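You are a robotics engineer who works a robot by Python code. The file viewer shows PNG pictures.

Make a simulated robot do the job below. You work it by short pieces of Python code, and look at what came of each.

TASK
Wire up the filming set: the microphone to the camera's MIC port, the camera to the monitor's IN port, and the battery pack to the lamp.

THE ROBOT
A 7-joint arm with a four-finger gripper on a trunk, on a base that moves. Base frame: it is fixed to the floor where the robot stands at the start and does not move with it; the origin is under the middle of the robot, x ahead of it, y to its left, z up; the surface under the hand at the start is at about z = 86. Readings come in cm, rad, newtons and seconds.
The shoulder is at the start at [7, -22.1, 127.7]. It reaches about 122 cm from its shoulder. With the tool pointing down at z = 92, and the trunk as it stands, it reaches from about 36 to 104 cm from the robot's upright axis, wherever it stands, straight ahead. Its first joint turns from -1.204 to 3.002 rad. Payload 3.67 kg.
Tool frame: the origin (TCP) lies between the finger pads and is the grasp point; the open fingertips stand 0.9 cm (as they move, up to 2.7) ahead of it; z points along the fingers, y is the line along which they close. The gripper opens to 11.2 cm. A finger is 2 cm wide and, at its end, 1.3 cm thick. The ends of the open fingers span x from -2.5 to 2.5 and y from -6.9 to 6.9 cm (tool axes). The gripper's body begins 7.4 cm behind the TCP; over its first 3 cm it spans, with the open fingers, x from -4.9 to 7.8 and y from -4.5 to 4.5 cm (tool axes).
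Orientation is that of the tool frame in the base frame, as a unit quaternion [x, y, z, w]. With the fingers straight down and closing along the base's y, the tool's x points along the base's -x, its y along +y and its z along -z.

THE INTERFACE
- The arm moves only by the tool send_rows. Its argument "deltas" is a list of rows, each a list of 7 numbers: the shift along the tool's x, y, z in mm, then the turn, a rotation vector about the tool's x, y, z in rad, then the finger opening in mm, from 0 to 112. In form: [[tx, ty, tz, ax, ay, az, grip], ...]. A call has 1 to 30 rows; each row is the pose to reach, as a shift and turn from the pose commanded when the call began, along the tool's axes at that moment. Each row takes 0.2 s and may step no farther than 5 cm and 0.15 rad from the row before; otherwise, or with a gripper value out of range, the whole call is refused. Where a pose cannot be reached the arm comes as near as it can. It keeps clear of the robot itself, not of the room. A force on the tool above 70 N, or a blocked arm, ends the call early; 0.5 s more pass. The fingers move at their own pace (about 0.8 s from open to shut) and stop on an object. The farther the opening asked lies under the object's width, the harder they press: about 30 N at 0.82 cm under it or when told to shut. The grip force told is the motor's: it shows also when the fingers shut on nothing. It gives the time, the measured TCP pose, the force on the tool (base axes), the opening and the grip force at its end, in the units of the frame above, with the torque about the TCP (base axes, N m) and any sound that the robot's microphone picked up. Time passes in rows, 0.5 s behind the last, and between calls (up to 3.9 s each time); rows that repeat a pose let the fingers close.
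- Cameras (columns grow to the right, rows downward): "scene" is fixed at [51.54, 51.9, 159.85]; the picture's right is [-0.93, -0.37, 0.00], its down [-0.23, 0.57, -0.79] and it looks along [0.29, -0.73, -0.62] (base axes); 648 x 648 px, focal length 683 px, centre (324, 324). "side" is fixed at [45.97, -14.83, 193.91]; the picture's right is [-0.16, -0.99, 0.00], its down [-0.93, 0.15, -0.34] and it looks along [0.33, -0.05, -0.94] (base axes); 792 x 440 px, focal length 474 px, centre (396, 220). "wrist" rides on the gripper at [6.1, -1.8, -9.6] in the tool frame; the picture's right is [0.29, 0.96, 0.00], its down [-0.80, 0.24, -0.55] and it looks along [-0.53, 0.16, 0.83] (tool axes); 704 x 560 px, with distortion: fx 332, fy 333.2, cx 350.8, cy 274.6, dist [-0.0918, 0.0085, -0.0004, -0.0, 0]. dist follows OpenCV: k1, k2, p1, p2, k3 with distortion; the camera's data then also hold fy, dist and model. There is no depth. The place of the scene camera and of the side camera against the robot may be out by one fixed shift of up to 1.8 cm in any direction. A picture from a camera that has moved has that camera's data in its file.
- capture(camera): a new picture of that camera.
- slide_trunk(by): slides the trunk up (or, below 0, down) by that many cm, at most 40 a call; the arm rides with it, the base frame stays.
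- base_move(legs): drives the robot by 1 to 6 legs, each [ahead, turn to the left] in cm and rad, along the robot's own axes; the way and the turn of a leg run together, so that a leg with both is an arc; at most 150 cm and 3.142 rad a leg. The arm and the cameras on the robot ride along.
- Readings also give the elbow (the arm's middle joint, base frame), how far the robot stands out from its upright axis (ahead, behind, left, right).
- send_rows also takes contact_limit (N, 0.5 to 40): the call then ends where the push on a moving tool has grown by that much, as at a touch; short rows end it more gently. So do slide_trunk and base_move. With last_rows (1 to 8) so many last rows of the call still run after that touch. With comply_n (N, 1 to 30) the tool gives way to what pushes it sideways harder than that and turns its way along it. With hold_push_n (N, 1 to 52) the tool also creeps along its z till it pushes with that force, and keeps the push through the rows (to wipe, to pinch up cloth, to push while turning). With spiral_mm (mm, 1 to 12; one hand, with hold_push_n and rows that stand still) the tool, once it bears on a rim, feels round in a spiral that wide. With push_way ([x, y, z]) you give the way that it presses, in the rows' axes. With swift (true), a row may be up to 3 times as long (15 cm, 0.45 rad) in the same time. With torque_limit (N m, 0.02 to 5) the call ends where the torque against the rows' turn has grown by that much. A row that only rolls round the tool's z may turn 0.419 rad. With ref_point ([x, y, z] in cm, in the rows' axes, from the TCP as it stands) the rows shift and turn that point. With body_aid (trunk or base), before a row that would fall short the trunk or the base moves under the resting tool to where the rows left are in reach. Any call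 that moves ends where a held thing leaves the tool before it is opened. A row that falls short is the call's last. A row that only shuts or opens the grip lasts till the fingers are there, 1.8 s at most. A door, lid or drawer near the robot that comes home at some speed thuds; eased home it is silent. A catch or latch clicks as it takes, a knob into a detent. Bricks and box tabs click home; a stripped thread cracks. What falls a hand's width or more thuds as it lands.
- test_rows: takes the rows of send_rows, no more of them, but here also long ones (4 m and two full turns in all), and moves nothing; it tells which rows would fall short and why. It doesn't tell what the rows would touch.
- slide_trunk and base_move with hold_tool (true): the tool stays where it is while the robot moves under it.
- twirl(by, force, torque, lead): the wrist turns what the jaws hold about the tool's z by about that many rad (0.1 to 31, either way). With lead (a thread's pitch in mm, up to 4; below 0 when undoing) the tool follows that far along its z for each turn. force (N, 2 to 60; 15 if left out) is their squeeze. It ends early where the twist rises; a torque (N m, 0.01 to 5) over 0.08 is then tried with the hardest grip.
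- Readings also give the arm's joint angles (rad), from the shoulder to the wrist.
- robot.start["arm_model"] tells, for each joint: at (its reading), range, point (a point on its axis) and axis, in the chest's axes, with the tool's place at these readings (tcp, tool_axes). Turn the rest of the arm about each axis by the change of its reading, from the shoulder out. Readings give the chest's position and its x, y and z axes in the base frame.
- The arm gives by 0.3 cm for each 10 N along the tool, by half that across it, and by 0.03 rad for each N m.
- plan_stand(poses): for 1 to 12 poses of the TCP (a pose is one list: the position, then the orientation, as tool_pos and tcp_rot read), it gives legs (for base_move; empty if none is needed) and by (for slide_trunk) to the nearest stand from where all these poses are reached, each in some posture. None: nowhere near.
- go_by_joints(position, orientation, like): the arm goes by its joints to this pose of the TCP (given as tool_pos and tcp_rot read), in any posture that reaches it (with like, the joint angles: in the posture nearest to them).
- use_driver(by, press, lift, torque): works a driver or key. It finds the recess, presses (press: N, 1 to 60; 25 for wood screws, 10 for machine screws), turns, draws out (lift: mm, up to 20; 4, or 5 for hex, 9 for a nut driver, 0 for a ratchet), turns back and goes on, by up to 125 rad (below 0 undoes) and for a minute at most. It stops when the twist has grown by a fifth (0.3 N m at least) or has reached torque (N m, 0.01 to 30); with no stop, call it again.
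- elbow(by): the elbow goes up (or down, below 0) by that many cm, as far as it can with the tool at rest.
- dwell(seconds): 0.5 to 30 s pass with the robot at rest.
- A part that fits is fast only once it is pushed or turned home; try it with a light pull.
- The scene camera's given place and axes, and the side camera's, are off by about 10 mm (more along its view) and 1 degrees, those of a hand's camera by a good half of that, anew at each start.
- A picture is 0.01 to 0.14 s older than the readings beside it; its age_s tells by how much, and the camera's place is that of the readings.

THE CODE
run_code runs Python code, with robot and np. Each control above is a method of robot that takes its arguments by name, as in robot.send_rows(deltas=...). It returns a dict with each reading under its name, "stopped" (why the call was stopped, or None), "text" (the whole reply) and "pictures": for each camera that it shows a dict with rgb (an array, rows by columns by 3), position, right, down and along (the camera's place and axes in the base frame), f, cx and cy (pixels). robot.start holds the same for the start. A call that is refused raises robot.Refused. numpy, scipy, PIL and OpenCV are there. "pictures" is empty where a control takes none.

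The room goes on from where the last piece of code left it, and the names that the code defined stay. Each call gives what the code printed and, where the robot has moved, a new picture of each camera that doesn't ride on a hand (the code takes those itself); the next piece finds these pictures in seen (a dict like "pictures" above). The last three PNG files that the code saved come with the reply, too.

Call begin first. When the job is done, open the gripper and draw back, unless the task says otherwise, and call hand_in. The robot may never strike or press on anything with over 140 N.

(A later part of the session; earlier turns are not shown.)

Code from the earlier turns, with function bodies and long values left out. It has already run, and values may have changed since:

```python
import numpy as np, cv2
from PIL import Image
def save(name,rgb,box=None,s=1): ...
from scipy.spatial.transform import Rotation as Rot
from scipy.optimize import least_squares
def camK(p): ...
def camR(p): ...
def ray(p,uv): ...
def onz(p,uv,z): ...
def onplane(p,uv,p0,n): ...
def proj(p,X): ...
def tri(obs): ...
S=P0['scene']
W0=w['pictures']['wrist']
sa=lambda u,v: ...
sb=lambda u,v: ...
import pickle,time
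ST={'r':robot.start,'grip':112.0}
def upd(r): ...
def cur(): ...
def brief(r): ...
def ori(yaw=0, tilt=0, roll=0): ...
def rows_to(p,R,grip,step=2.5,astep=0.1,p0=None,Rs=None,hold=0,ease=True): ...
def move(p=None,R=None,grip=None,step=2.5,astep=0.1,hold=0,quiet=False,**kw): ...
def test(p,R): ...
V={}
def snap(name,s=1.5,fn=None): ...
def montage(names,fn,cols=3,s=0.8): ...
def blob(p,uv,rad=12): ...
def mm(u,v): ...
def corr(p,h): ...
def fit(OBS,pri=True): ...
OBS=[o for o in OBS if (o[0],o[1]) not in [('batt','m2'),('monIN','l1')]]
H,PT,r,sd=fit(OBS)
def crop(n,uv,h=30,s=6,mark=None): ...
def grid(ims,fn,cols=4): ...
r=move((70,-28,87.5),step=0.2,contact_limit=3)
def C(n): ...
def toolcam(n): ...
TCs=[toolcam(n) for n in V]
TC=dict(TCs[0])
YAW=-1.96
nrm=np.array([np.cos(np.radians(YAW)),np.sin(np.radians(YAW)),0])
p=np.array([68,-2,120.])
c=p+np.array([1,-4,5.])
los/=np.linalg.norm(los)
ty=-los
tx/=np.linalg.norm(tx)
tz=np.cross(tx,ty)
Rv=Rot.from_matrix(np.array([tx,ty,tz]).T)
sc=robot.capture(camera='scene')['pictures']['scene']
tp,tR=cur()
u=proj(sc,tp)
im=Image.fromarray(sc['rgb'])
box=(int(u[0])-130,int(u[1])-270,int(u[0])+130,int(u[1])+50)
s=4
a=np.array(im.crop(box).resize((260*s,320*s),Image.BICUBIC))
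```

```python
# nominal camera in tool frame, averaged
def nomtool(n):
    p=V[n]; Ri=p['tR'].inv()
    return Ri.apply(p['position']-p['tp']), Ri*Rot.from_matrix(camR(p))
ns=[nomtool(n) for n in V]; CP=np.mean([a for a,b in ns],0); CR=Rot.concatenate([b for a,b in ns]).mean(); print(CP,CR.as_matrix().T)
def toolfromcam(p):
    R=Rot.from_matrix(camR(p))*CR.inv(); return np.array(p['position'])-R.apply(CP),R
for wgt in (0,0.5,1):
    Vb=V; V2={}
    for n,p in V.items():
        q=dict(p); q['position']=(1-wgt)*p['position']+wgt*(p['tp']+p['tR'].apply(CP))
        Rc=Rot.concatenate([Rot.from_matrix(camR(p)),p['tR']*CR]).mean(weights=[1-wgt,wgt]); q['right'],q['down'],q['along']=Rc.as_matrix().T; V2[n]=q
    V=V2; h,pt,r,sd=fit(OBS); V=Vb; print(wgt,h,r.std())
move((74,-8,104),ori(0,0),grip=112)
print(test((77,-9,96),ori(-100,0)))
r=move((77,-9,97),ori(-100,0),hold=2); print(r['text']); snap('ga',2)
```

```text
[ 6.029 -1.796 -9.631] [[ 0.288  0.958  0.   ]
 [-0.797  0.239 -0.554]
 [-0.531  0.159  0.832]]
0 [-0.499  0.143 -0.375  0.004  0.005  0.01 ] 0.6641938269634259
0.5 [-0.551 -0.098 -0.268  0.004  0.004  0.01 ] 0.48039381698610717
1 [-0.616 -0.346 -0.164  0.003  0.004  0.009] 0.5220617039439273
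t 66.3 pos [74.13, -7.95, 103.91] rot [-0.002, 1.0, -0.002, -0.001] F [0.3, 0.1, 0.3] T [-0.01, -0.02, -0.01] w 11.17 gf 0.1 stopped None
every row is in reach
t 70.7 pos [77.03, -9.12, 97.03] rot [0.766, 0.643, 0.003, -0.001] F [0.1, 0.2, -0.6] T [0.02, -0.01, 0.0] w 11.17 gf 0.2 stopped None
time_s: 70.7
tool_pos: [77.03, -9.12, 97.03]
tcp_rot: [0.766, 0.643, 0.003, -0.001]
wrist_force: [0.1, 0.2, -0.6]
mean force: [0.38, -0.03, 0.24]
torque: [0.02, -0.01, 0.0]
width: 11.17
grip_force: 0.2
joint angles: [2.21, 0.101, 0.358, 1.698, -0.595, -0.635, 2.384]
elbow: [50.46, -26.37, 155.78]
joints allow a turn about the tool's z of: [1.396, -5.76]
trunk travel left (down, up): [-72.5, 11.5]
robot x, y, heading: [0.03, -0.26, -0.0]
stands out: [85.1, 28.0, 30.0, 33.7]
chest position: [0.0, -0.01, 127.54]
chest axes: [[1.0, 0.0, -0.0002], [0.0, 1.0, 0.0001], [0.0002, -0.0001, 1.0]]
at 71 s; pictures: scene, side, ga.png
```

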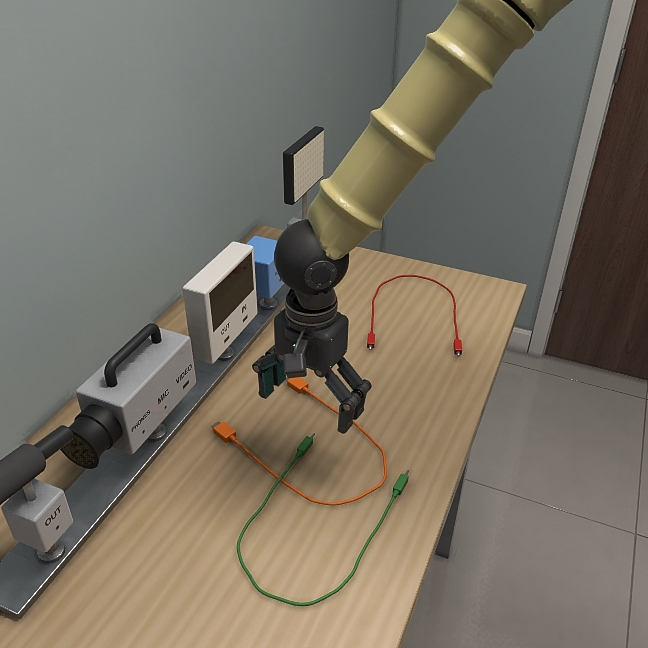

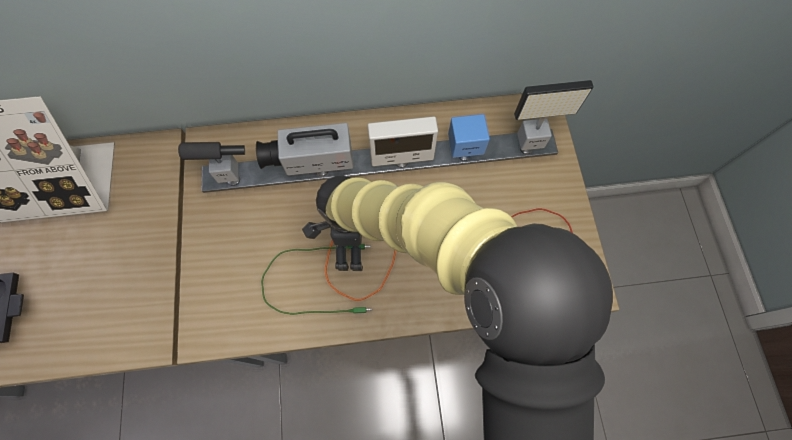

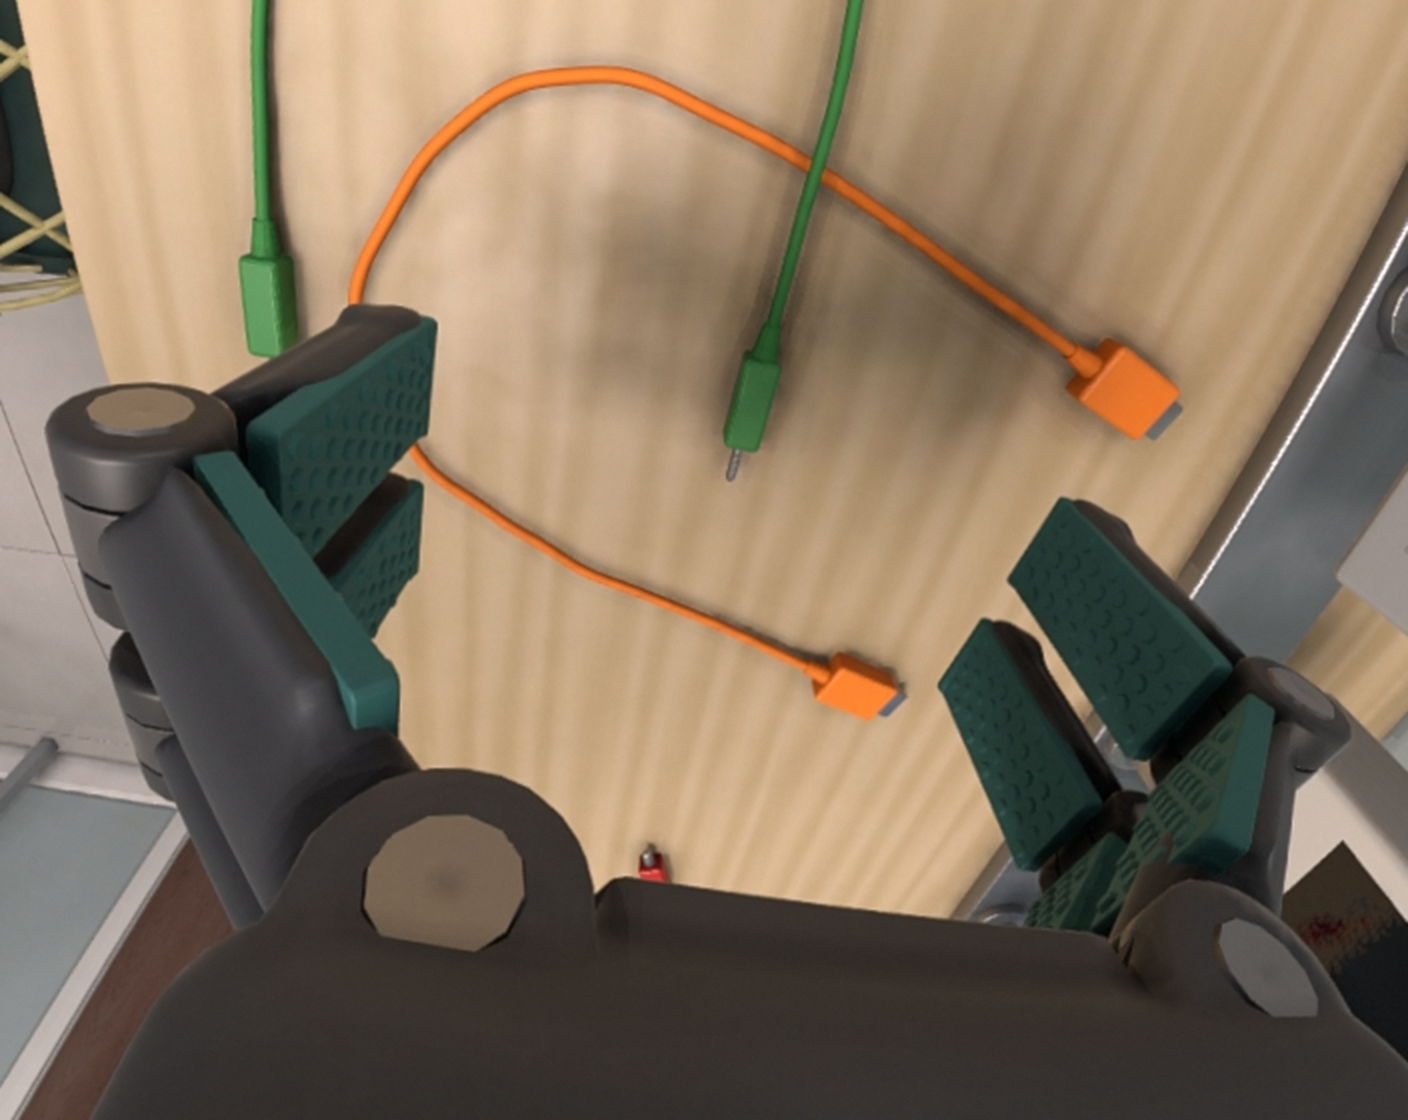

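```python
views=[('gb',(77.5,-11.5,91),ori(-100,0)),('gc',(78.5,-9.5,92),ori(-50,15)),('gd',(77,-9,92),ori(0,25))]
for n,p,R in views:
    t=test(p,R)
    if 'every row' not in t: print(n,t); continue
    move(p,R,hold=3); snap(n,0)
montage([v[0] for v in views if v[0] in V],'m.png',3,0.9)
```

```text
t 72.2 pos [77.49, -11.45, 90.9] rot [0.767, 0.642, 0.0, 0.002] F [0.4, 0.2, -0.3] T [-0.02, 0.03, 0.0] w 11.17 gf 0.0 stopped None
t 74.8 pos [78.52, -9.5, 92.08] rot [0.419, 0.899, -0.055, 0.117] F [-0.8, 0.8, 0.6] T [0.02, -0.01, 0.02] w 11.17 gf 0.0 stopped None
t 77.4 pos [77.03, -8.98, 91.99] rot [0.0, 0.976, -0.001, 0.216] F [0.5, -0.2, -0.6] T [0.02, 0.0, 0.0] w 11.17 gf 0.1 stopped None
at 77 s; pictures: scene, side, m.png
```

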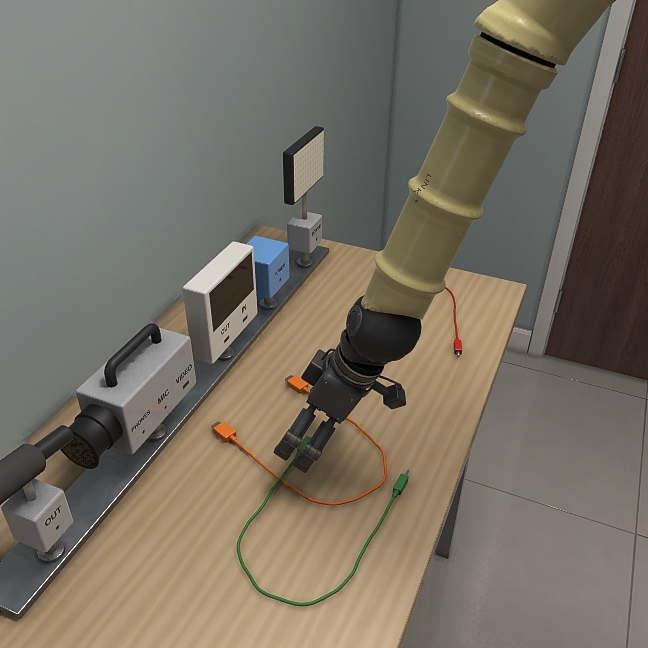

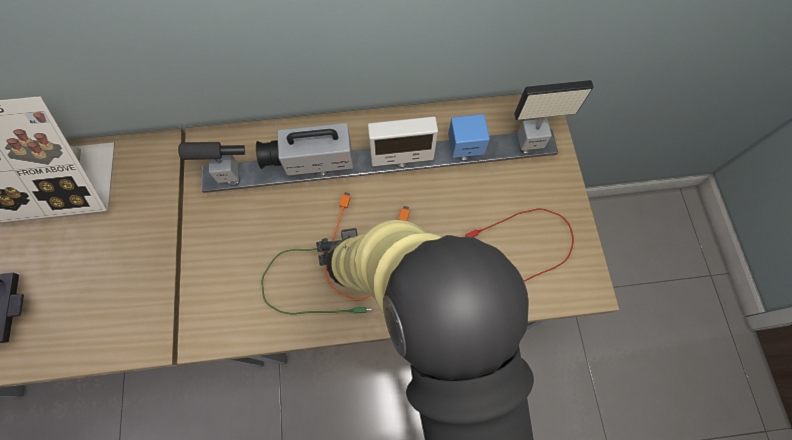

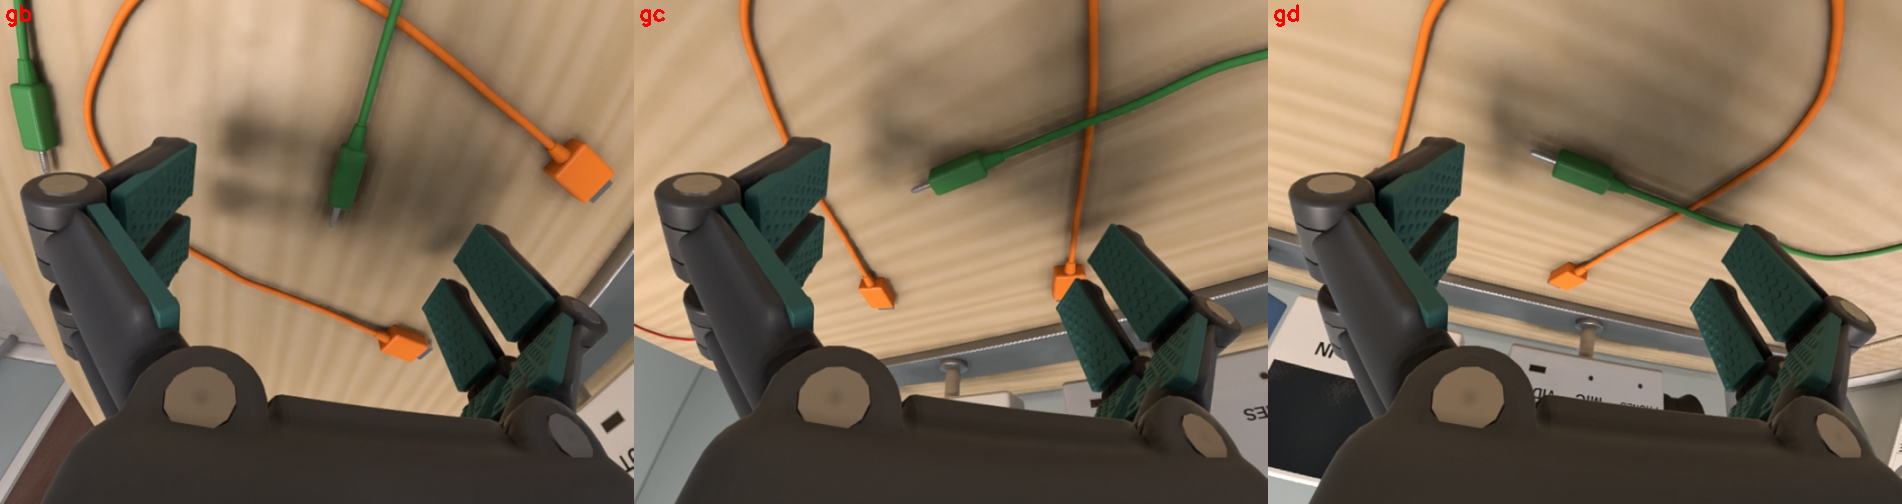

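```python
from scipy.ndimage import map_coordinates
from scipy.spatial import ConvexHull
def fuse(p):
    a,Ra=toolfromcam(p); R=Rot.concatenate([Ra,p['tR']]).mean()
    cpos=0.5*(np.array(p['position'])+p['tp']+p['tR'].apply(CP))
    return cpos-R.apply(CP),R
HE=np.zeros(6); HE[:3]=CR.apply([-0.55,-0.1,-0.27]); HE[3:]=[0.004,0.004,0.01]
INT={k:W0[k] for k in('f','fy','cx','cy','dist')}
def camof(tp,tR,he=None):
    he=HE if he is None else he
    q=dict(INT); q['position']=tp+tR.apply(CP+he[:3]); q['right'],q['down'],q['along']=(tR*CR*Rot.from_rotvec(he[3:])).as_matrix().T; return q
def C(n):
    if 'fp' not in V[n]: V[n]['fp'],V[n]['fR']=fuse(V[n])
    q=camof(V[n]['fp'],V[n]['fR']); q['rgb']=V[n]['rgb']; return q
def chroma(rgb,col):
    a=rgb.astype(float)+1;R,G,B=a[...,0],a[...,1],a[...,2]
    if col=='g': return ((G-R)/(G+R)+0.09)/0.36
    if col=='o': return ((R-B)/(R+B)-0.22)/0.48
    if col=='r': return ((R-G)/(R+G)-0.09)/0.55
def boxcorners(c,R,dims,r):
    s=np.array([[i,j,k] for i in(-1,1) for j in(-1,1) for k in(-1,1)])
    return np.array(c)+R.apply(s*(np.array(dims)/2-r))
RR=0.12
def silsup(cam,c,R,dims,N):
    # support function of projected rounded box along normals N
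    X=boxcorners(c,R,dims,RR); uv=proj(cam,X); 
    d=(X-cam['position']); z=d@cam['along']; rad=RR*cam['f']/z
    return (N@uv.T+rad).max(1)
def edgepts(cam,c,R,dims,col,srch=5):
    ch=chroma(cam['rgb'],col); uv=proj(cam,boxcorners(c,R,dims,RR)); hv=ConvexHull(uv).vertices; P=uv[hv]; out=[]
    rad=RR*cam['f']/((np.array(c)-cam['position'])@cam['along'])
    for a,b in zip(P,np.roll(P,-1,0)):
        L=np.linalg.norm(b-a)
        if L<3: continue
        t=(b-a)/L; n=np.array([t[1],-t[0]])
        if n@(a-P.mean(0))<0: n=-n
        for s in np.linspace(0.1,0.9,max(2,int(L/3))):
            q=a+(b-a)*s+n*rad; ts=np.arange(-srch,srch+.01,0.25); Q=q+ts[:,None]*n
            if Q.min()<1 or Q[:,0].max()>702 or Q[:,1].max()>558: continue
            v=map_coordinates(ch,[Q[:,1],Q[:,0]],order=1)
            if v[:4].mean()<0.6 or v[-4:].mean()>0.3: continue
            lin=np.array([map_coordinates(cam['rgb'][...,k].astype(float),[Q[:,1],Q[:,0]],order=1) for k in range(3)]).T
            i0=np.argmax(v<0.5); lo,hi=max(i0-8,0),min(i0+8,len(ts)-1)
            dd=lin[hi]-lin[lo]; f=(lin-lin[lo])@dd/(dd@dd)
            i=lo+np.argmax(f[lo:]>0.5)
            if i==0: continue
            tt=ts[i-1]+0.25*(0.5-f[i-1])/(f[i]-f[i-1])
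            out.append((*(q+tt*n),*n))
    return np.array(out).reshape(-1,4)
DIM={'g':np.array([3,1.2,1.2]),'o':np.array([3,2,1.1]),'r':np.array([3,1.3,1.3])}
def Rz(a): return Rot.from_euler('z',a,degrees=True)
def fitplug(views,x,col,freedim=False,srchs=(9,6,4,4)):
    # x: cx,cy,cz,yaw
    x=np.r_[x,DIM[col]].astype(float)
    for sr in srchs:
        E=[(C(n),edgepts(C(n),x[:3],Rz(x[3]),x[4:],col,sr)) for n in views]
        def res(y):
            r=[(e[:,:2]*e[:,2:]).sum(1)-silsup(cam,y[:3],Rz(y[3]),y[4:],e[:,2:]) for cam,e in E if len(e)]
            return np.r_[np.concatenate(r),(y[4:]-DIM[col])*(0.3 if freedim else 1000),(y[2]-y[6]/2-ZT)*(1 if freedim else 300)]
        s=least_squares(res,x,loss='soft_l1',f_scale=0.7); x=s.x
    print('fit',x,'rms',s.fun[:-4].std().round(2),[len(e) for c,e in E]); return x,E
ZT=86.0
def showfit(views,x,fn,h=50,s=5,cols=3):
    ims=[]
    for n in views:
        cam=C(n); uv=proj(cam,boxcorners(x[:3],Rz(x[3]),x[4:],0)); ims.append(crop(n,proj(cam,x[:3]),h,s,uv))
    grid(ims,fn,cols)
gv=['ga','gb','gc','gd','v1','g12']
xg,E=fitplug(gv,[78.6,-9.7,86.6,-98],'g',True); showfit(gv,xg,'a.png')
ov=['m1','m2','m3','b1','v3','ga','gb']
xo2,E=fitplug(ov,[85,-21.5,86.6,-18],'o',True)
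ov1=['c1','c2','c3','m1','m3','ga','gb']
xo1,E=fitplug(ov1,[90.8,-7.8,86.6,-22],'o',True)
rv=['v3','b2','l3','g12','v1']
xr1,E=fitplug(rv,[77.8,-37,86.6,105],'r',True)
```

```text
fit [ 78.396  -9.947  86.639 -98.794   2.939   1.099   1.22 ] rms 0.7 [35, 50, 47, 48, 24, 22]
fit [ 84.568 -21.863  86.729 -23.118   2.948   2.006   1.13 ] rms 0.69 [61, 40, 48, 46, 31, 30, 38]
fit [ 90.436  -8.063  86.735 -22.495   2.964   2.045   1.126] rms 0.62 [47, 38, 34, 40, 45, 41, 57]
fit [ 77.222 -37.14   86.62  106.185   2.97    1.247   1.156] rms 0.49 [35, 35, 26, 31, 24]
at 77 s; pictures: a.png
```

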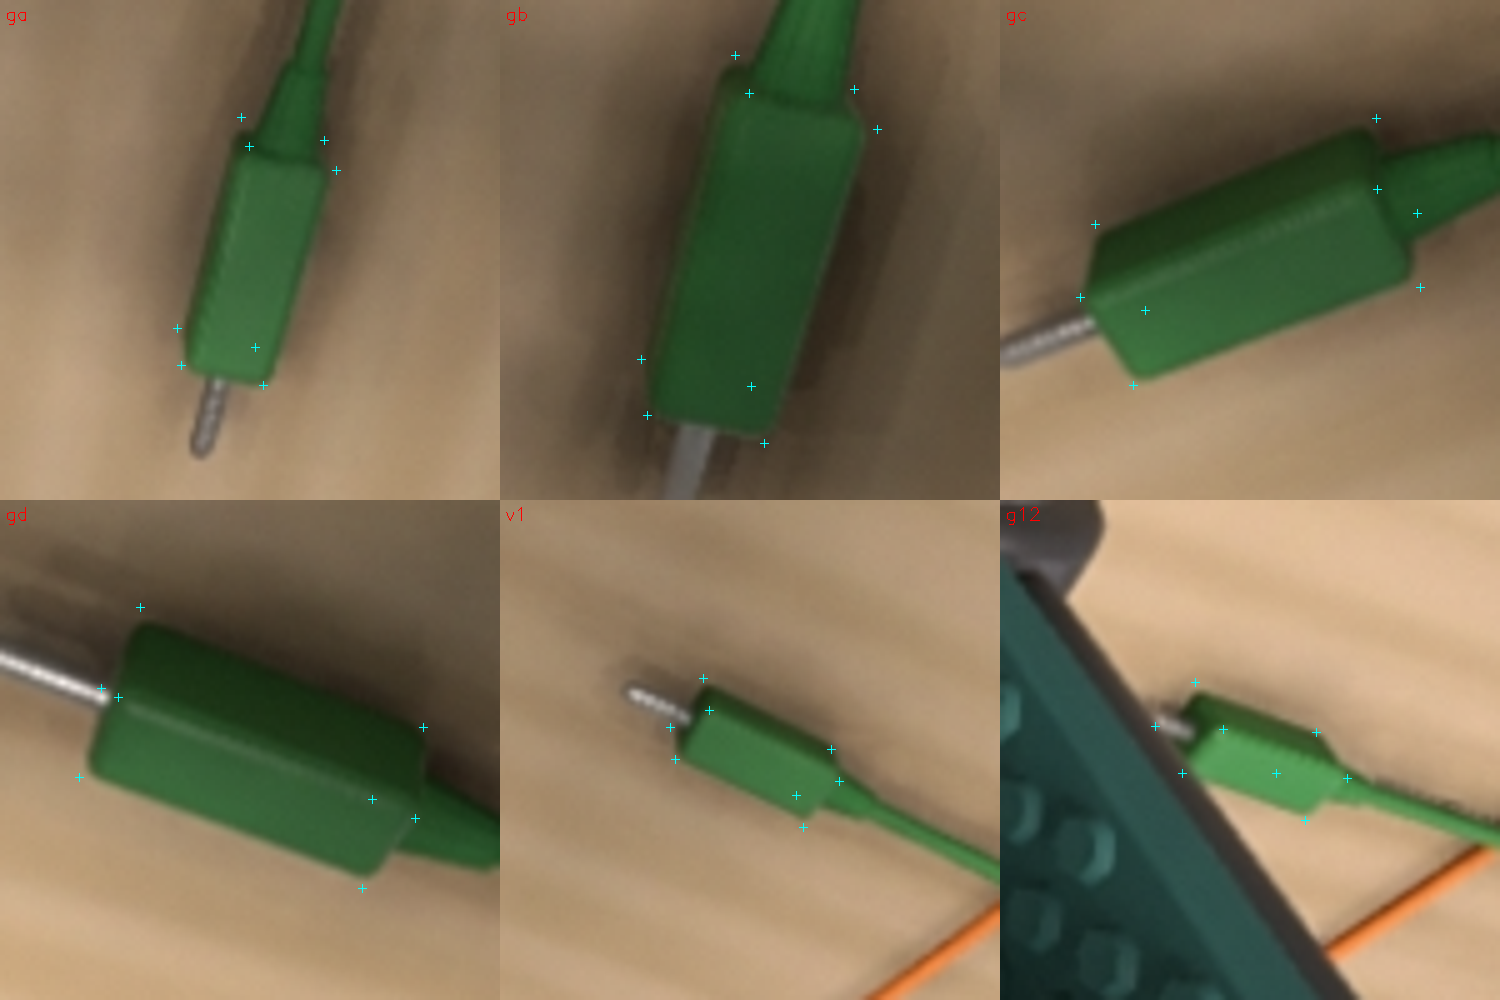

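```python
ims=[]
for n,pts_ in [('v3',[(1061,498),(1007,580),(982,619),(938,683),(437,320),(430,432),(423,484),(418,570)]),('g12',[(802,390),(765,475),(749,519),(722,593)])]:
    for uv in pts_:
        c=np.round(np.array(uv)/2); a=crop(n,c,15,12,c); a=np.clip((a/255.)**0.6*255,0,255).astype(np.uint8); cv2.putText(a,str(c),(5,50),0,0.6,(255,255,0),1); ims.append(a)
grid(ims,'a.png',4)
```

```text
at 77 s; pictures: a.png
```

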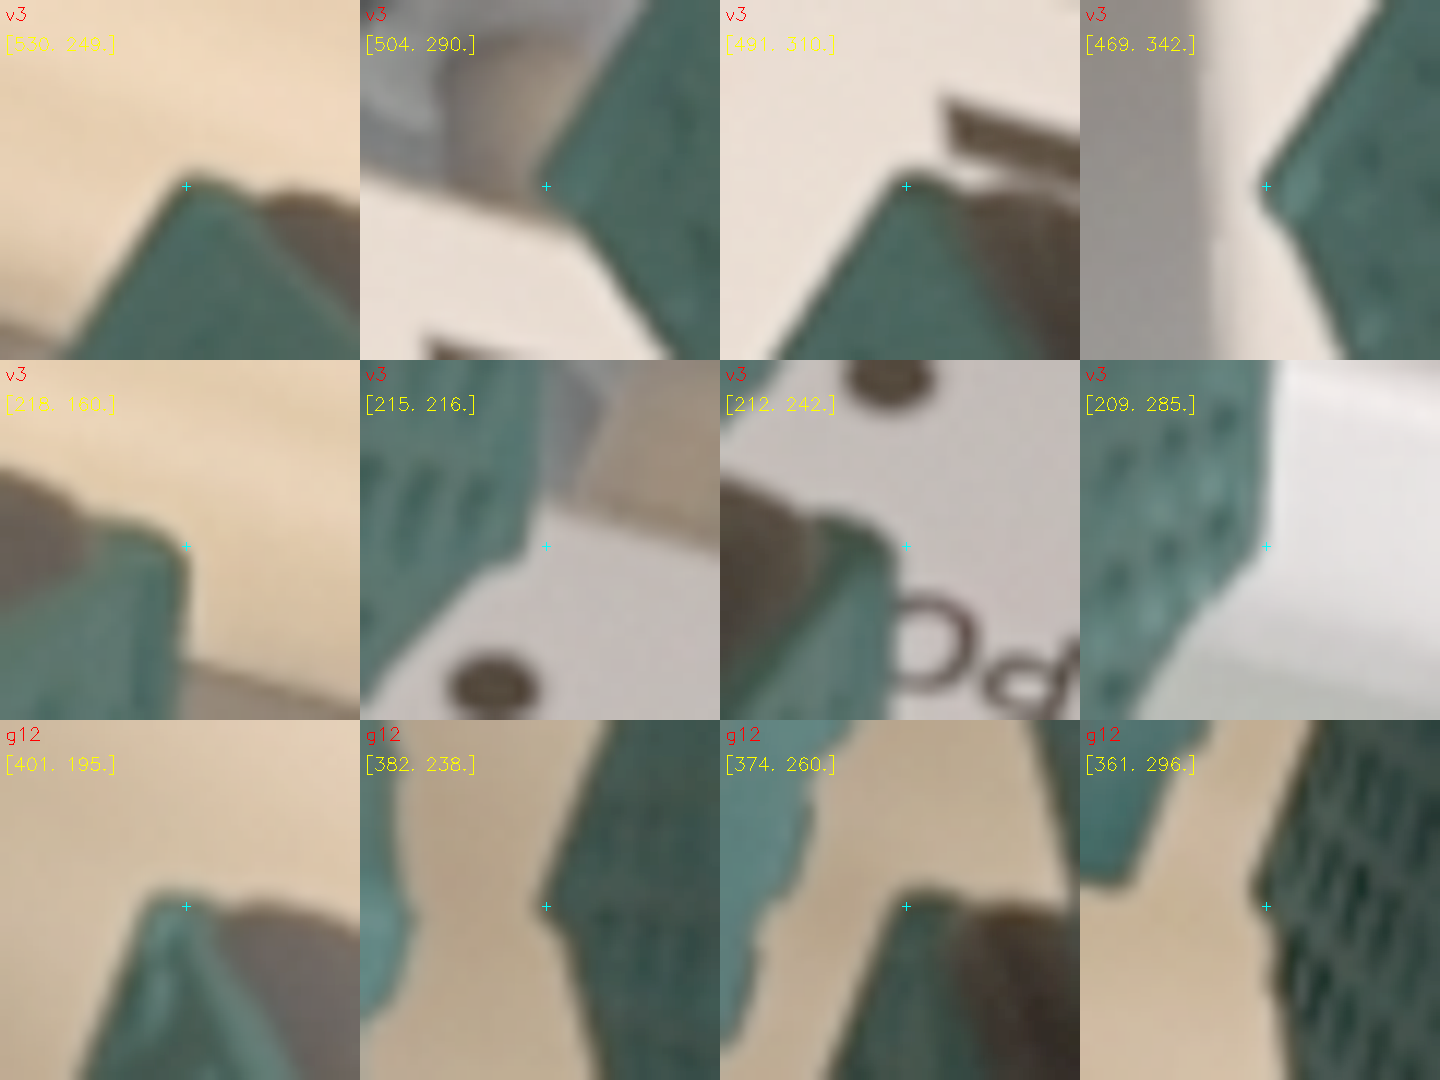

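```python
FO=[((529.7,247.3),(1,1,1)),((503.0,289.7),(1,0,1)),((490.7,308.3),(-1,0,1)),((468.2,342.2),(-1,1,1)),((218.4,159.8),(1,1,-1)),((213.5,217),(1,0,-1)),((211.3,241.5),(-1,0,-1)),((208.5,286),(-1,1,-1))]
FC=[((398,193.3),(1,1,1)),((381,238),(1,0,1)),((373.3,258.3),(-1,0,1)),((359.7,294.7),(-1,1,1)),((367.5,185),(1,1,-1))]
# extra port observations from later views
for k,n,uv in [('VIDEO','gd',((1537-1268)/.9,368/.9)),('MIC','gd',((1591-1268)/.9,378/.9)),('PHONES','gd',((1640-1268)/.9,386/.9))]:
    if not any(o[0]==k and o[1]==n for o in OBS): OBS.append((k,n,blob(V[n],uv)[0]))
plugs=[('g',xg,gv),('o',xo2,ov),('o',xo1,ov1),('r',xr1,rv)]
names=sorted({o[1] for o in OBS}|{n for _,_,vs in plugs for n in vs}); keys=sorted(PT)
for n in names: C(n)
EE=[[(n,edgepts(C(n),x[:3],Rz(x[3]),x[4:],col,4)) for n in vs] for col,x,vs in plugs]
def unpack(x):
    i=0;he=x[:6];i=6;fg=x[i:i+4];i+=4;X=x[i:i+3*len(keys)].reshape(-1,3);i+=3*len(keys);pl=x[i:i+7*len(plugs)].reshape(-1,7);i+=7*len(plugs);dv=x[i:].reshape(-1,6);return he,fg,X,pl,dv
def res(x,useF=True):
    he,fg,X,pl,dv=unpack(x)
    cams={n:camof(V[n]['fp']+d[:3],Rot.from_rotvec(d[3:])*V[n]['fR'],he) for n,d in zip(names,dv)}
    r=[(proj(cams[n],X[keys.index(k)])-c)/0.2 for k,n,c in OBS]
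    for y,E in zip(pl,EE):
        for n,e in E: r.append(((e[:,:2]*e[:,2:]).sum(1)-silsup(cams[n],y[:3],Rz(y[3]),y[4:],e[:,2:]))/1.2)
    tc=camof(np.zeros(3),Rot.identity(),he)
    for F,w_,z in((FO,11.18,fg[0]),(FC,1.22,fg[1])):
        for uv,(sx,o,sy) in F: r.append((proj(tc,np.array([sx*(1.5+(fg[2] if o else -fg[2])),sy*(w_/2+fg[3]),z]))-uv)/(0.7 if useF else 1e4))
    r+= [(fg-[0.9,2.7,1.0,0.03])/[0.3,0.3,0.05,0.05],he/[.5,.5,.5,.01,.01,.01],(dv/[.04,.04,.04,.001,.001,.001]).ravel()]
    return np.concatenate(r)
x0=np.r_[HE,0.9,2.7,1,0.03,np.array([PT[k] for k in keys]).ravel(),np.array([p[1] for p in plugs]).ravel(),np.zeros(6*len(names))]
t0=time.time()
for useF in (False,True):
    s=least_squares(res,x0,args=(useF,),loss='soft_l1',max_nfev=12,x_scale='jac'); he,fg,X,pl,dv=unpack(s.x); x0=s.x
    sdv=np.sqrt(np.diag(np.linalg.inv(s.jac.T@s.jac)))
    print(useF,he,sdv[:6],fg,'cost',s.cost,time.time()-t0); print(dict(zip(keys,X))); print(pl); print(dv.std(0))
```

```text
False [ 0.063 -0.588 -0.172  0.004  0.004  0.009] [0.035 0.03  0.076 0.001 0.001 0.001] [0.9  2.7  1.   0.03] cost 148.2224356571643 17.649356365203857
{'MIC': array([96.697, -3.385, 93.636]), 'PHONES': array([96.906,  1.834, 93.61 ]), 'VIDEO': array([96.479, -8.598, 93.653]), 'batt': array([ 95.517, -39.313,  93.545]), 'lamp': array([ 94.791, -55.294,  93.661]), 'micOUT': array([97.542, 18.68 , 93.562]), 'monIN': array([ 95.868, -26.352,  93.648]), 'monOUT': array([ 96.056, -20.393,  93.493])}
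[[ 78.397  -9.941  86.648 -99.054   2.939   1.097   1.219]
 [ 84.571 -21.854  86.737 -23.284   2.949   2.018   1.138]
 [ 90.433  -8.056  86.733 -22.657   2.964   2.04    1.123]
 [ 77.227 -37.124  86.641 106.254   2.972   1.249   1.166]]
[0.013 0.024 0.022 0.    0.    0.   ]
True [ 0.06  -0.601 -0.167  0.004  0.004  0.009] [0.023 0.019 0.068 0.001 0.001 0.001] [ 0.592  2.269  0.992 -0.008] cost 76.00359548945625 34.105469703674316
{'MIC': array([96.706, -3.406, 93.623]), 'PHONES': array([96.892,  1.803, 93.617]), 'VIDEO': array([96.508, -8.612, 93.632]), 'batt': array([ 95.457, -39.342,  93.588]), 'lamp': array([ 94.804, -55.336,  93.631]), 'micOUT': array([97.55 , 18.65 , 93.575]), 'monIN': array([ 95.87 , -26.393,  93.636]), 'monOUT': array([ 96.067, -20.401,  93.639])}
[[ 78.372  -9.936  86.693 -99.365   2.937   1.091   1.191]
 [ 84.572 -21.852  86.738 -23.175   2.953   2.031   1.123]
 [ 90.428  -8.054  86.726 -22.689   2.962   2.034   1.126]
 [ 77.234 -37.133  86.703 106.116   2.945   1.255   1.146]]
[0.021 0.036 0.028 0.    0.    0.   ]
at 77 s; pictures: none, as the robot has not moved
```

```python
HE=he.copy(); PT=dict(zip(keys,X.copy())); xg,xo2,xo1,xr1=[p.copy() for p in pl]
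A=np.array(list(PT.values())); cf=np.polyfit(A[:,1],A[:,0],1); YAW=-np.degrees(np.arctan(cf[0])); print(YAW,A[:,0]-np.polyval(cf,A[:,1]))
nrm=np.array([np.cos(np.radians(YAW)),np.sin(np.radians(YAW)),0]); lat=np.cross([0,0,1],nrm)
PORT={k:np.array([np.polyval(cf,v[1]),v[1],93.62]) for k,v in PT.items()}
TC=camof(np.zeros(3),Rot.identity())
print('rod',tri([(C('k1'),mm(243,1198)),(C('k3'),mm(1374,1178)),(C('v2'),(466,355))]))
for d in (2,2.5,3): print(d,onplane(C('v2'),(407,381),PORT['micOUT']+d*nrm,nrm),onplane(C('v2'),(455,382),PORT['micOUT']+d*nrm,nrm),onplane(C('v2'),(448,415),PORT['micOUT']+d*nrm,nrm))
print('handle',tri([(C('v2'),(299,354)),(C('v1'),(451,372))]))
def tiplen(n,uv,x):
    p=onz(C(n),uv,x[2]); return Rz(x[3]).inv().apply(p-x[:3])
print(tiplen('gc',((911-634)/.9,191/.9),xg),tiplen('gd',((1531-1268)/.9,152/.9),xg),tiplen('ga',(365,240),xg))
print(tiplen('v3',(555,59.5),xr1),tiplen('g12',(240,243),xr1))
print(tiplen('v3',(580,208),xo2))
save('a.png',V['k3']['rgb'],(150,150,550,450),3)
```

```text
-2.0923672108270424 [-0.009 -0.013 -0.017  0.055 -0.014  0.03  -0.005 -0.026]
rod (array([99.748, 18.472, 97.811]), array([0.1  , 0.063, 0.05 ]))
2 [ 99.269  11.716 101.762] [ 99.456  16.849 100.994] [ 99.424  15.967 104.209]
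2.5 [ 99.777  11.931 101.611] [ 99.968  17.154 100.83 ] [ 99.935  16.257 104.102]
3 [100.285  12.146 101.461] [100.479  17.46  100.665] [100.446  16.547 103.994]
handle (array([100.761,   1.56 , 100.685]), array([0.001, 0.001]))
[2.917 0.122 0.   ] [2.789 0.065 0.   ] [2.943 0.238 0.   ]
[2.456 0.033 0.   ] [ 2.478 -0.089  0.   ]
[ 2.277 -0.495  0.   ]
at 77 s; pictures: a.png
```

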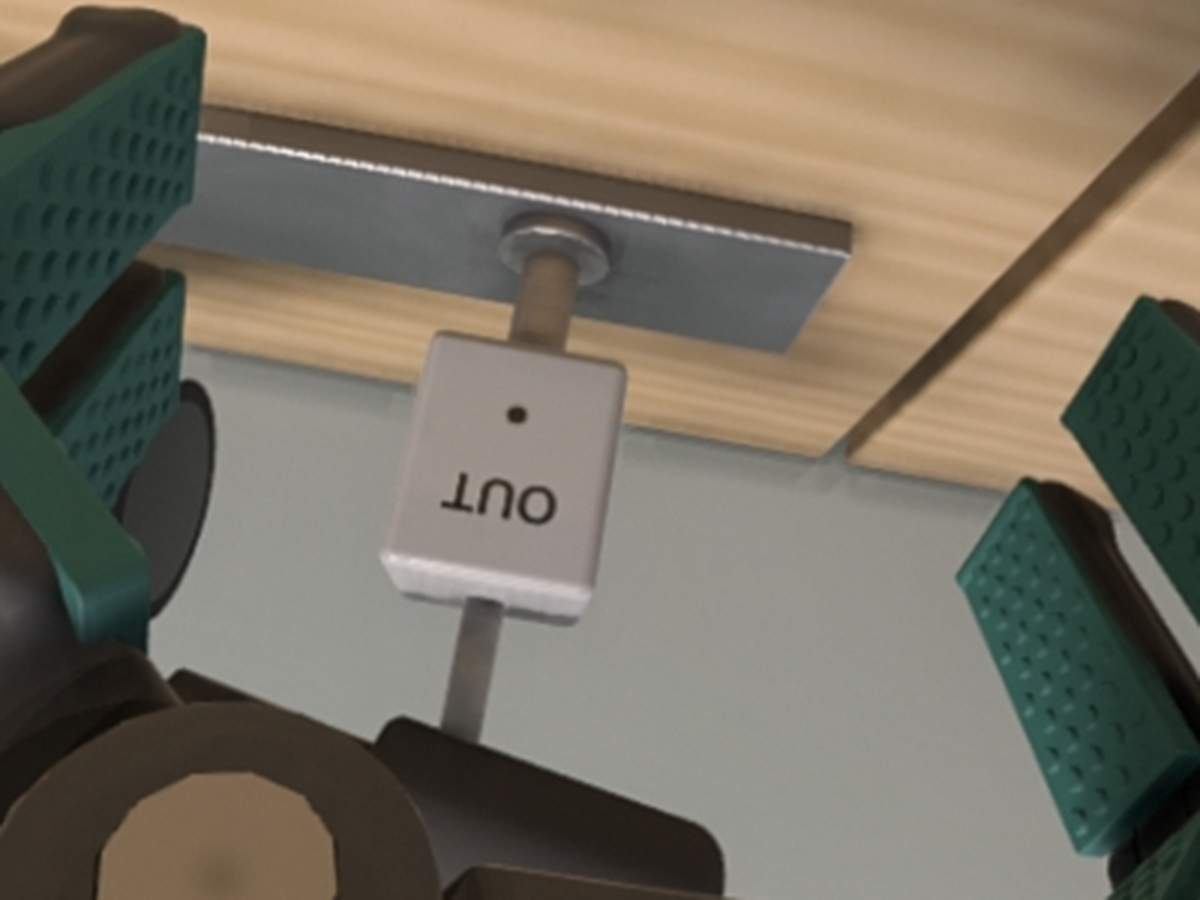

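```python
def here(name='_'):
    p=snap(name,0); p['fp'],p['fR']=fuse(p); return p['fp'],p['fR']
def rel(dp=(0,0,0),dR=None,grip=None,step=2.5,astep=0.1,hold=2,quiet=False,**kw):
    # shift in base axes from the commanded pose
    p0,Rs=cur()
    if grip is not None: ST['grip']=float(grip)
    R=Rs if dR is None else dR*Rs
    rows=rows_to(p0+np.array(dp),R,ST['grip'],step,astep,hold=hold)
    r=upd(robot.send_rows(deltas=rows,**kw))
    if not quiet or r['stopped']: brief(r)
    return r
def goto(p,R,tol=0.07,**kw):
    r=move(p,R,hold=2,quiet=True,**kw)
    if r['stopped']: return r
    for i in range(2):
        fp,fR=here(); e=np.array(p)-fp; eR=R*fR.inv()
        if np.linalg.norm(e)<tol and eR.magnitude()<0.004: break
        r=rel(e,eR,quiet=True)
    fp,fR=here(); print('at',fp,'err',np.array(p)-fp,np.degrees((R*fR.inv()).as_rotvec()),'F',r.get('mean force'),'w',r['width'])
    return r
def grasp_pose(x,tilt,xc=-2.0,clear=0.08):
    R=ori(x[3],tilt); t=np.radians(tilt); z=86.01+2.7*np.cos(t)+2.5*np.sin(t)+clear
    ex,ez=R.apply([1,0,0]),R.apply([0,0,1]); zc=(86.72-z-xc*ex[2])/ez[2]
    c=np.array([x[0],x[1],86.72]); return c-R.apply([xc,0,zc]),R,np.array([xc,0,zc])
gp,gR,inh=grasp_pose(xg,4); print(gp,inh)
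move((77,-9,94),ori(-20,15),quiet=True)
goto(gp+[0,0,3],gR,grip=28)
snap('pre',0)
rel((0,0,-2),hold=1)
fp,fR=here(); r=rel(gp-fp,step=0.25,contact_limit=4)
print(here('pre2')[0],gp)
def zoomtool(names,fn,box=(250,150,470,400),s=3.5,marks=None):
    ims=[]
    for n in names:
        a=np.array(Image.fromarray(V[n]['rgb']).crop(box).resize((int((box[2]-box[0])*s),int((box[3]-box[1])*s)),Image.BICUBIC))
        a=np.clip((a/255.)**0.75*255,0,255).astype(np.uint8)
        if marks is not None:
            for m in np.atleast_2d(marks(n)): cv2.drawMarker(a,(int((m[0]-box[0]+.5)*s),int((m[1]-box[1]+.5)*s)),(0,255,255),0,7,1)
        cv2.putText(a,n,(5,20),0,0.6,(255,0,0),1); ims.append(a)
    grid(ims,fn,len(ims))
zoomtool(['pre','pre2'],'a.png',marks=lambda n:proj(C(n),boxcorners(xg[:3],Rz(xg[3]),xg[4:],0)))
```

```text
[78.724 -7.804 88.958] [-2.     0.     2.383]
at [78.66  -7.78  91.997] err [ 0.064 -0.024 -0.039] [-0.212  0.281  0.277] F [-0.15, -0.11, 0.28] w 2.78
t 85.3 pos [78.7, -7.83, 89.91] rot [0.763, 0.646, -0.023, 0.024] F [-0.1, 0.6, 0.3] T [-0.02, -0.01, 0.04] w 2.78 gf 0.0 stopped None
t 86.7 pos [78.73, -7.7, 89.0] rot [0.763, 0.645, -0.023, 0.023] F [-0.8, -0.4, 0.2] T [0.0, 0.0, 0.0] w 2.78 gf 0.0 stopped None
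[78.749 -7.76  88.978] [78.724 -7.804 88.958]
at 87 s; pictures: scene, side, a.png
```

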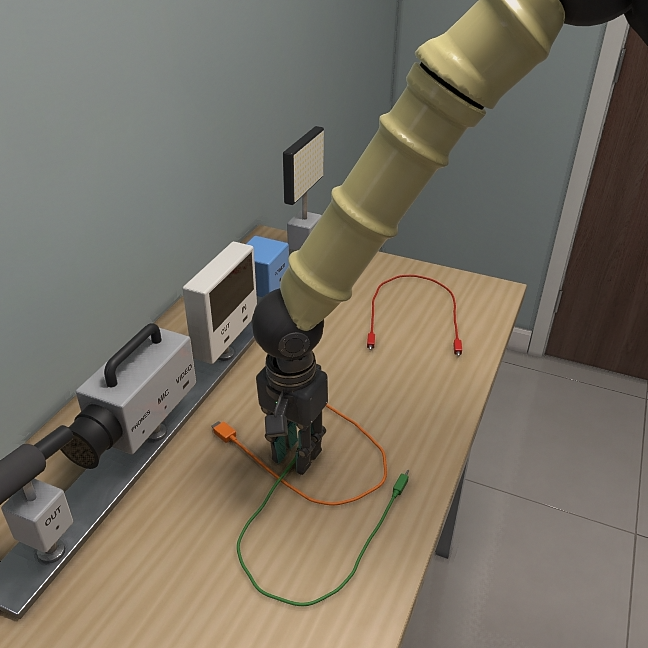

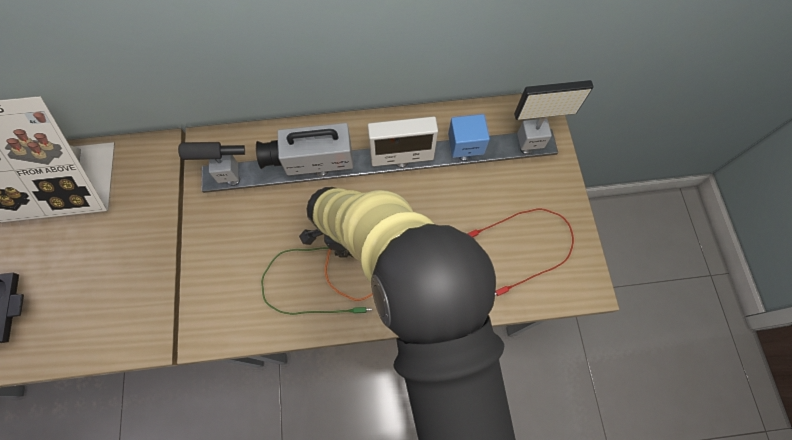

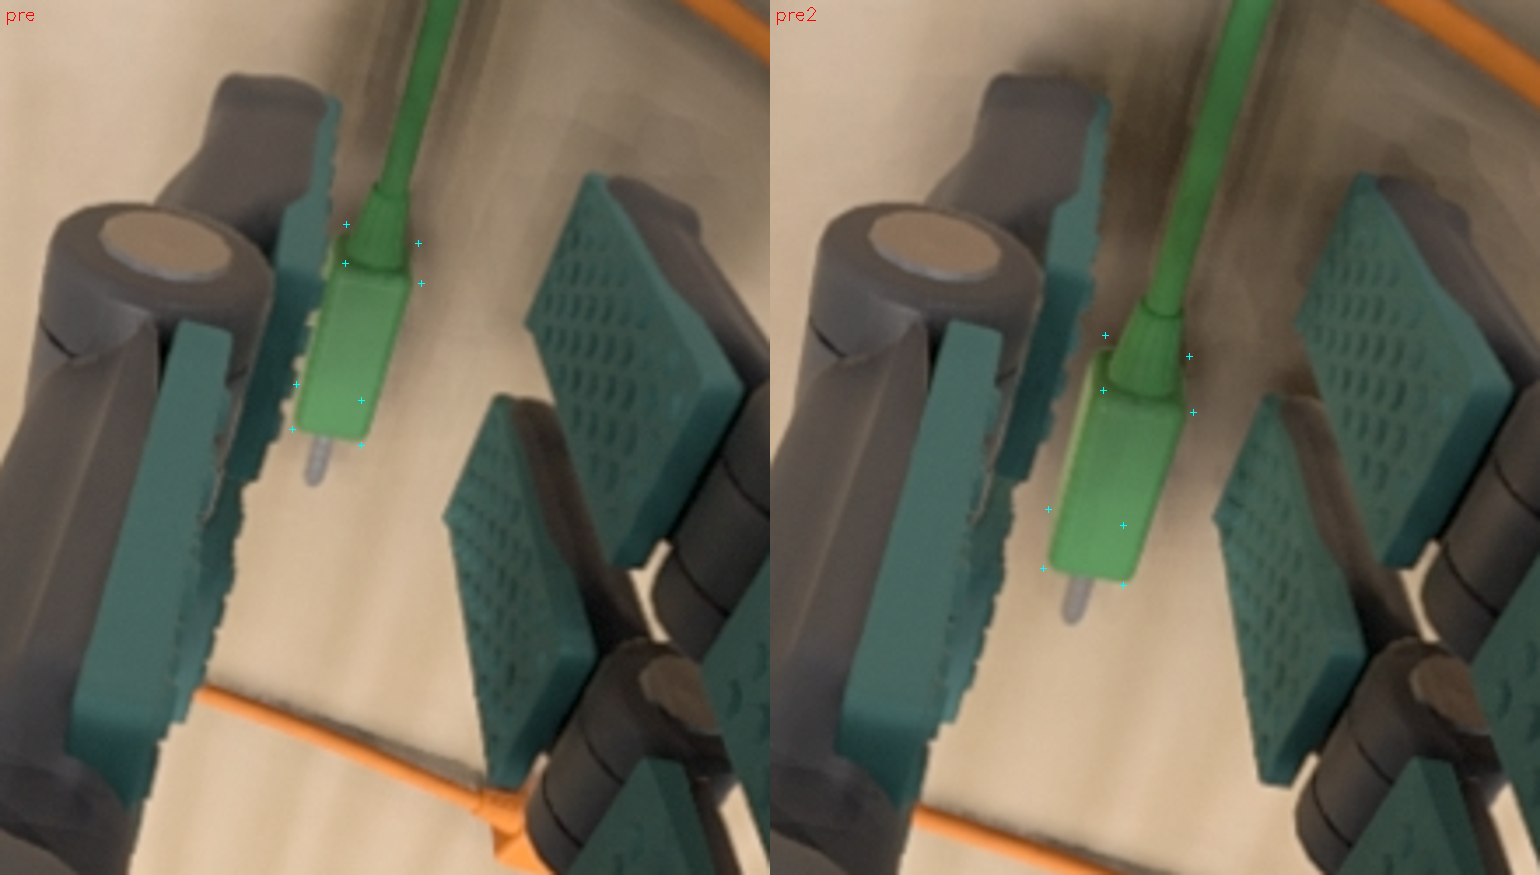

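```python
def setgrip(g,n=4,ramp=None):
    ST['grip']=float(g)
    rows=[[0,0,0,0,0,0,float(x)] for x in (ramp or [])]+[[0,0,0,0,0,0,float(g)]]*n
    r=upd(robot.send_rows(deltas=rows)); brief(r); print('  meanF',r.get('mean force')); return r
setgrip(0,4,[20,15,11,7])
gfp,gfR=here('cl'); print(gfp)
rel((0,0,3),step=0.75); here('up')
def inhand_marks(inh,tilt,col,pin):
    Rp=ori(0,tilt).inv()
    return np.vstack([proj(TC,boxcorners(inh,Rp,DIM[col],0)),proj(TC,inh+Rp.apply([1.5+pin,0,0]))])
DIM={'g':np.array([2.95,1.13,1.17]),'o':np.array([2.96,2.03,1.13]),'r':np.array([2.96,1.23,1.17])}
zoomtool(['cl','up'],'a.png',(290,190,430,360),5.5,marks=lambda n:inhand_marks(inh,4,'g',1.4))
```

```text
t 88.9 pos [78.71, -7.74, 88.97] rot [0.763, 0.645, -0.025, 0.026] F [0.5, 1.3, 0.0] T [0.0, -0.02, 0.01] w 1.21 gf 29.4 stopped None
  meanF [0.0, 0.21, 0.16]
[78.738 -7.785 88.936]
t 90.6 pos [78.66, -7.73, 91.94] rot [0.763, 0.645, -0.025, 0.026] F [0.7, 0.1, -0.2] T [0.02, -0.04, 0.02] w 1.21 gf 29.6 stopped None
at 91 s; pictures: scene, side, a.png
```

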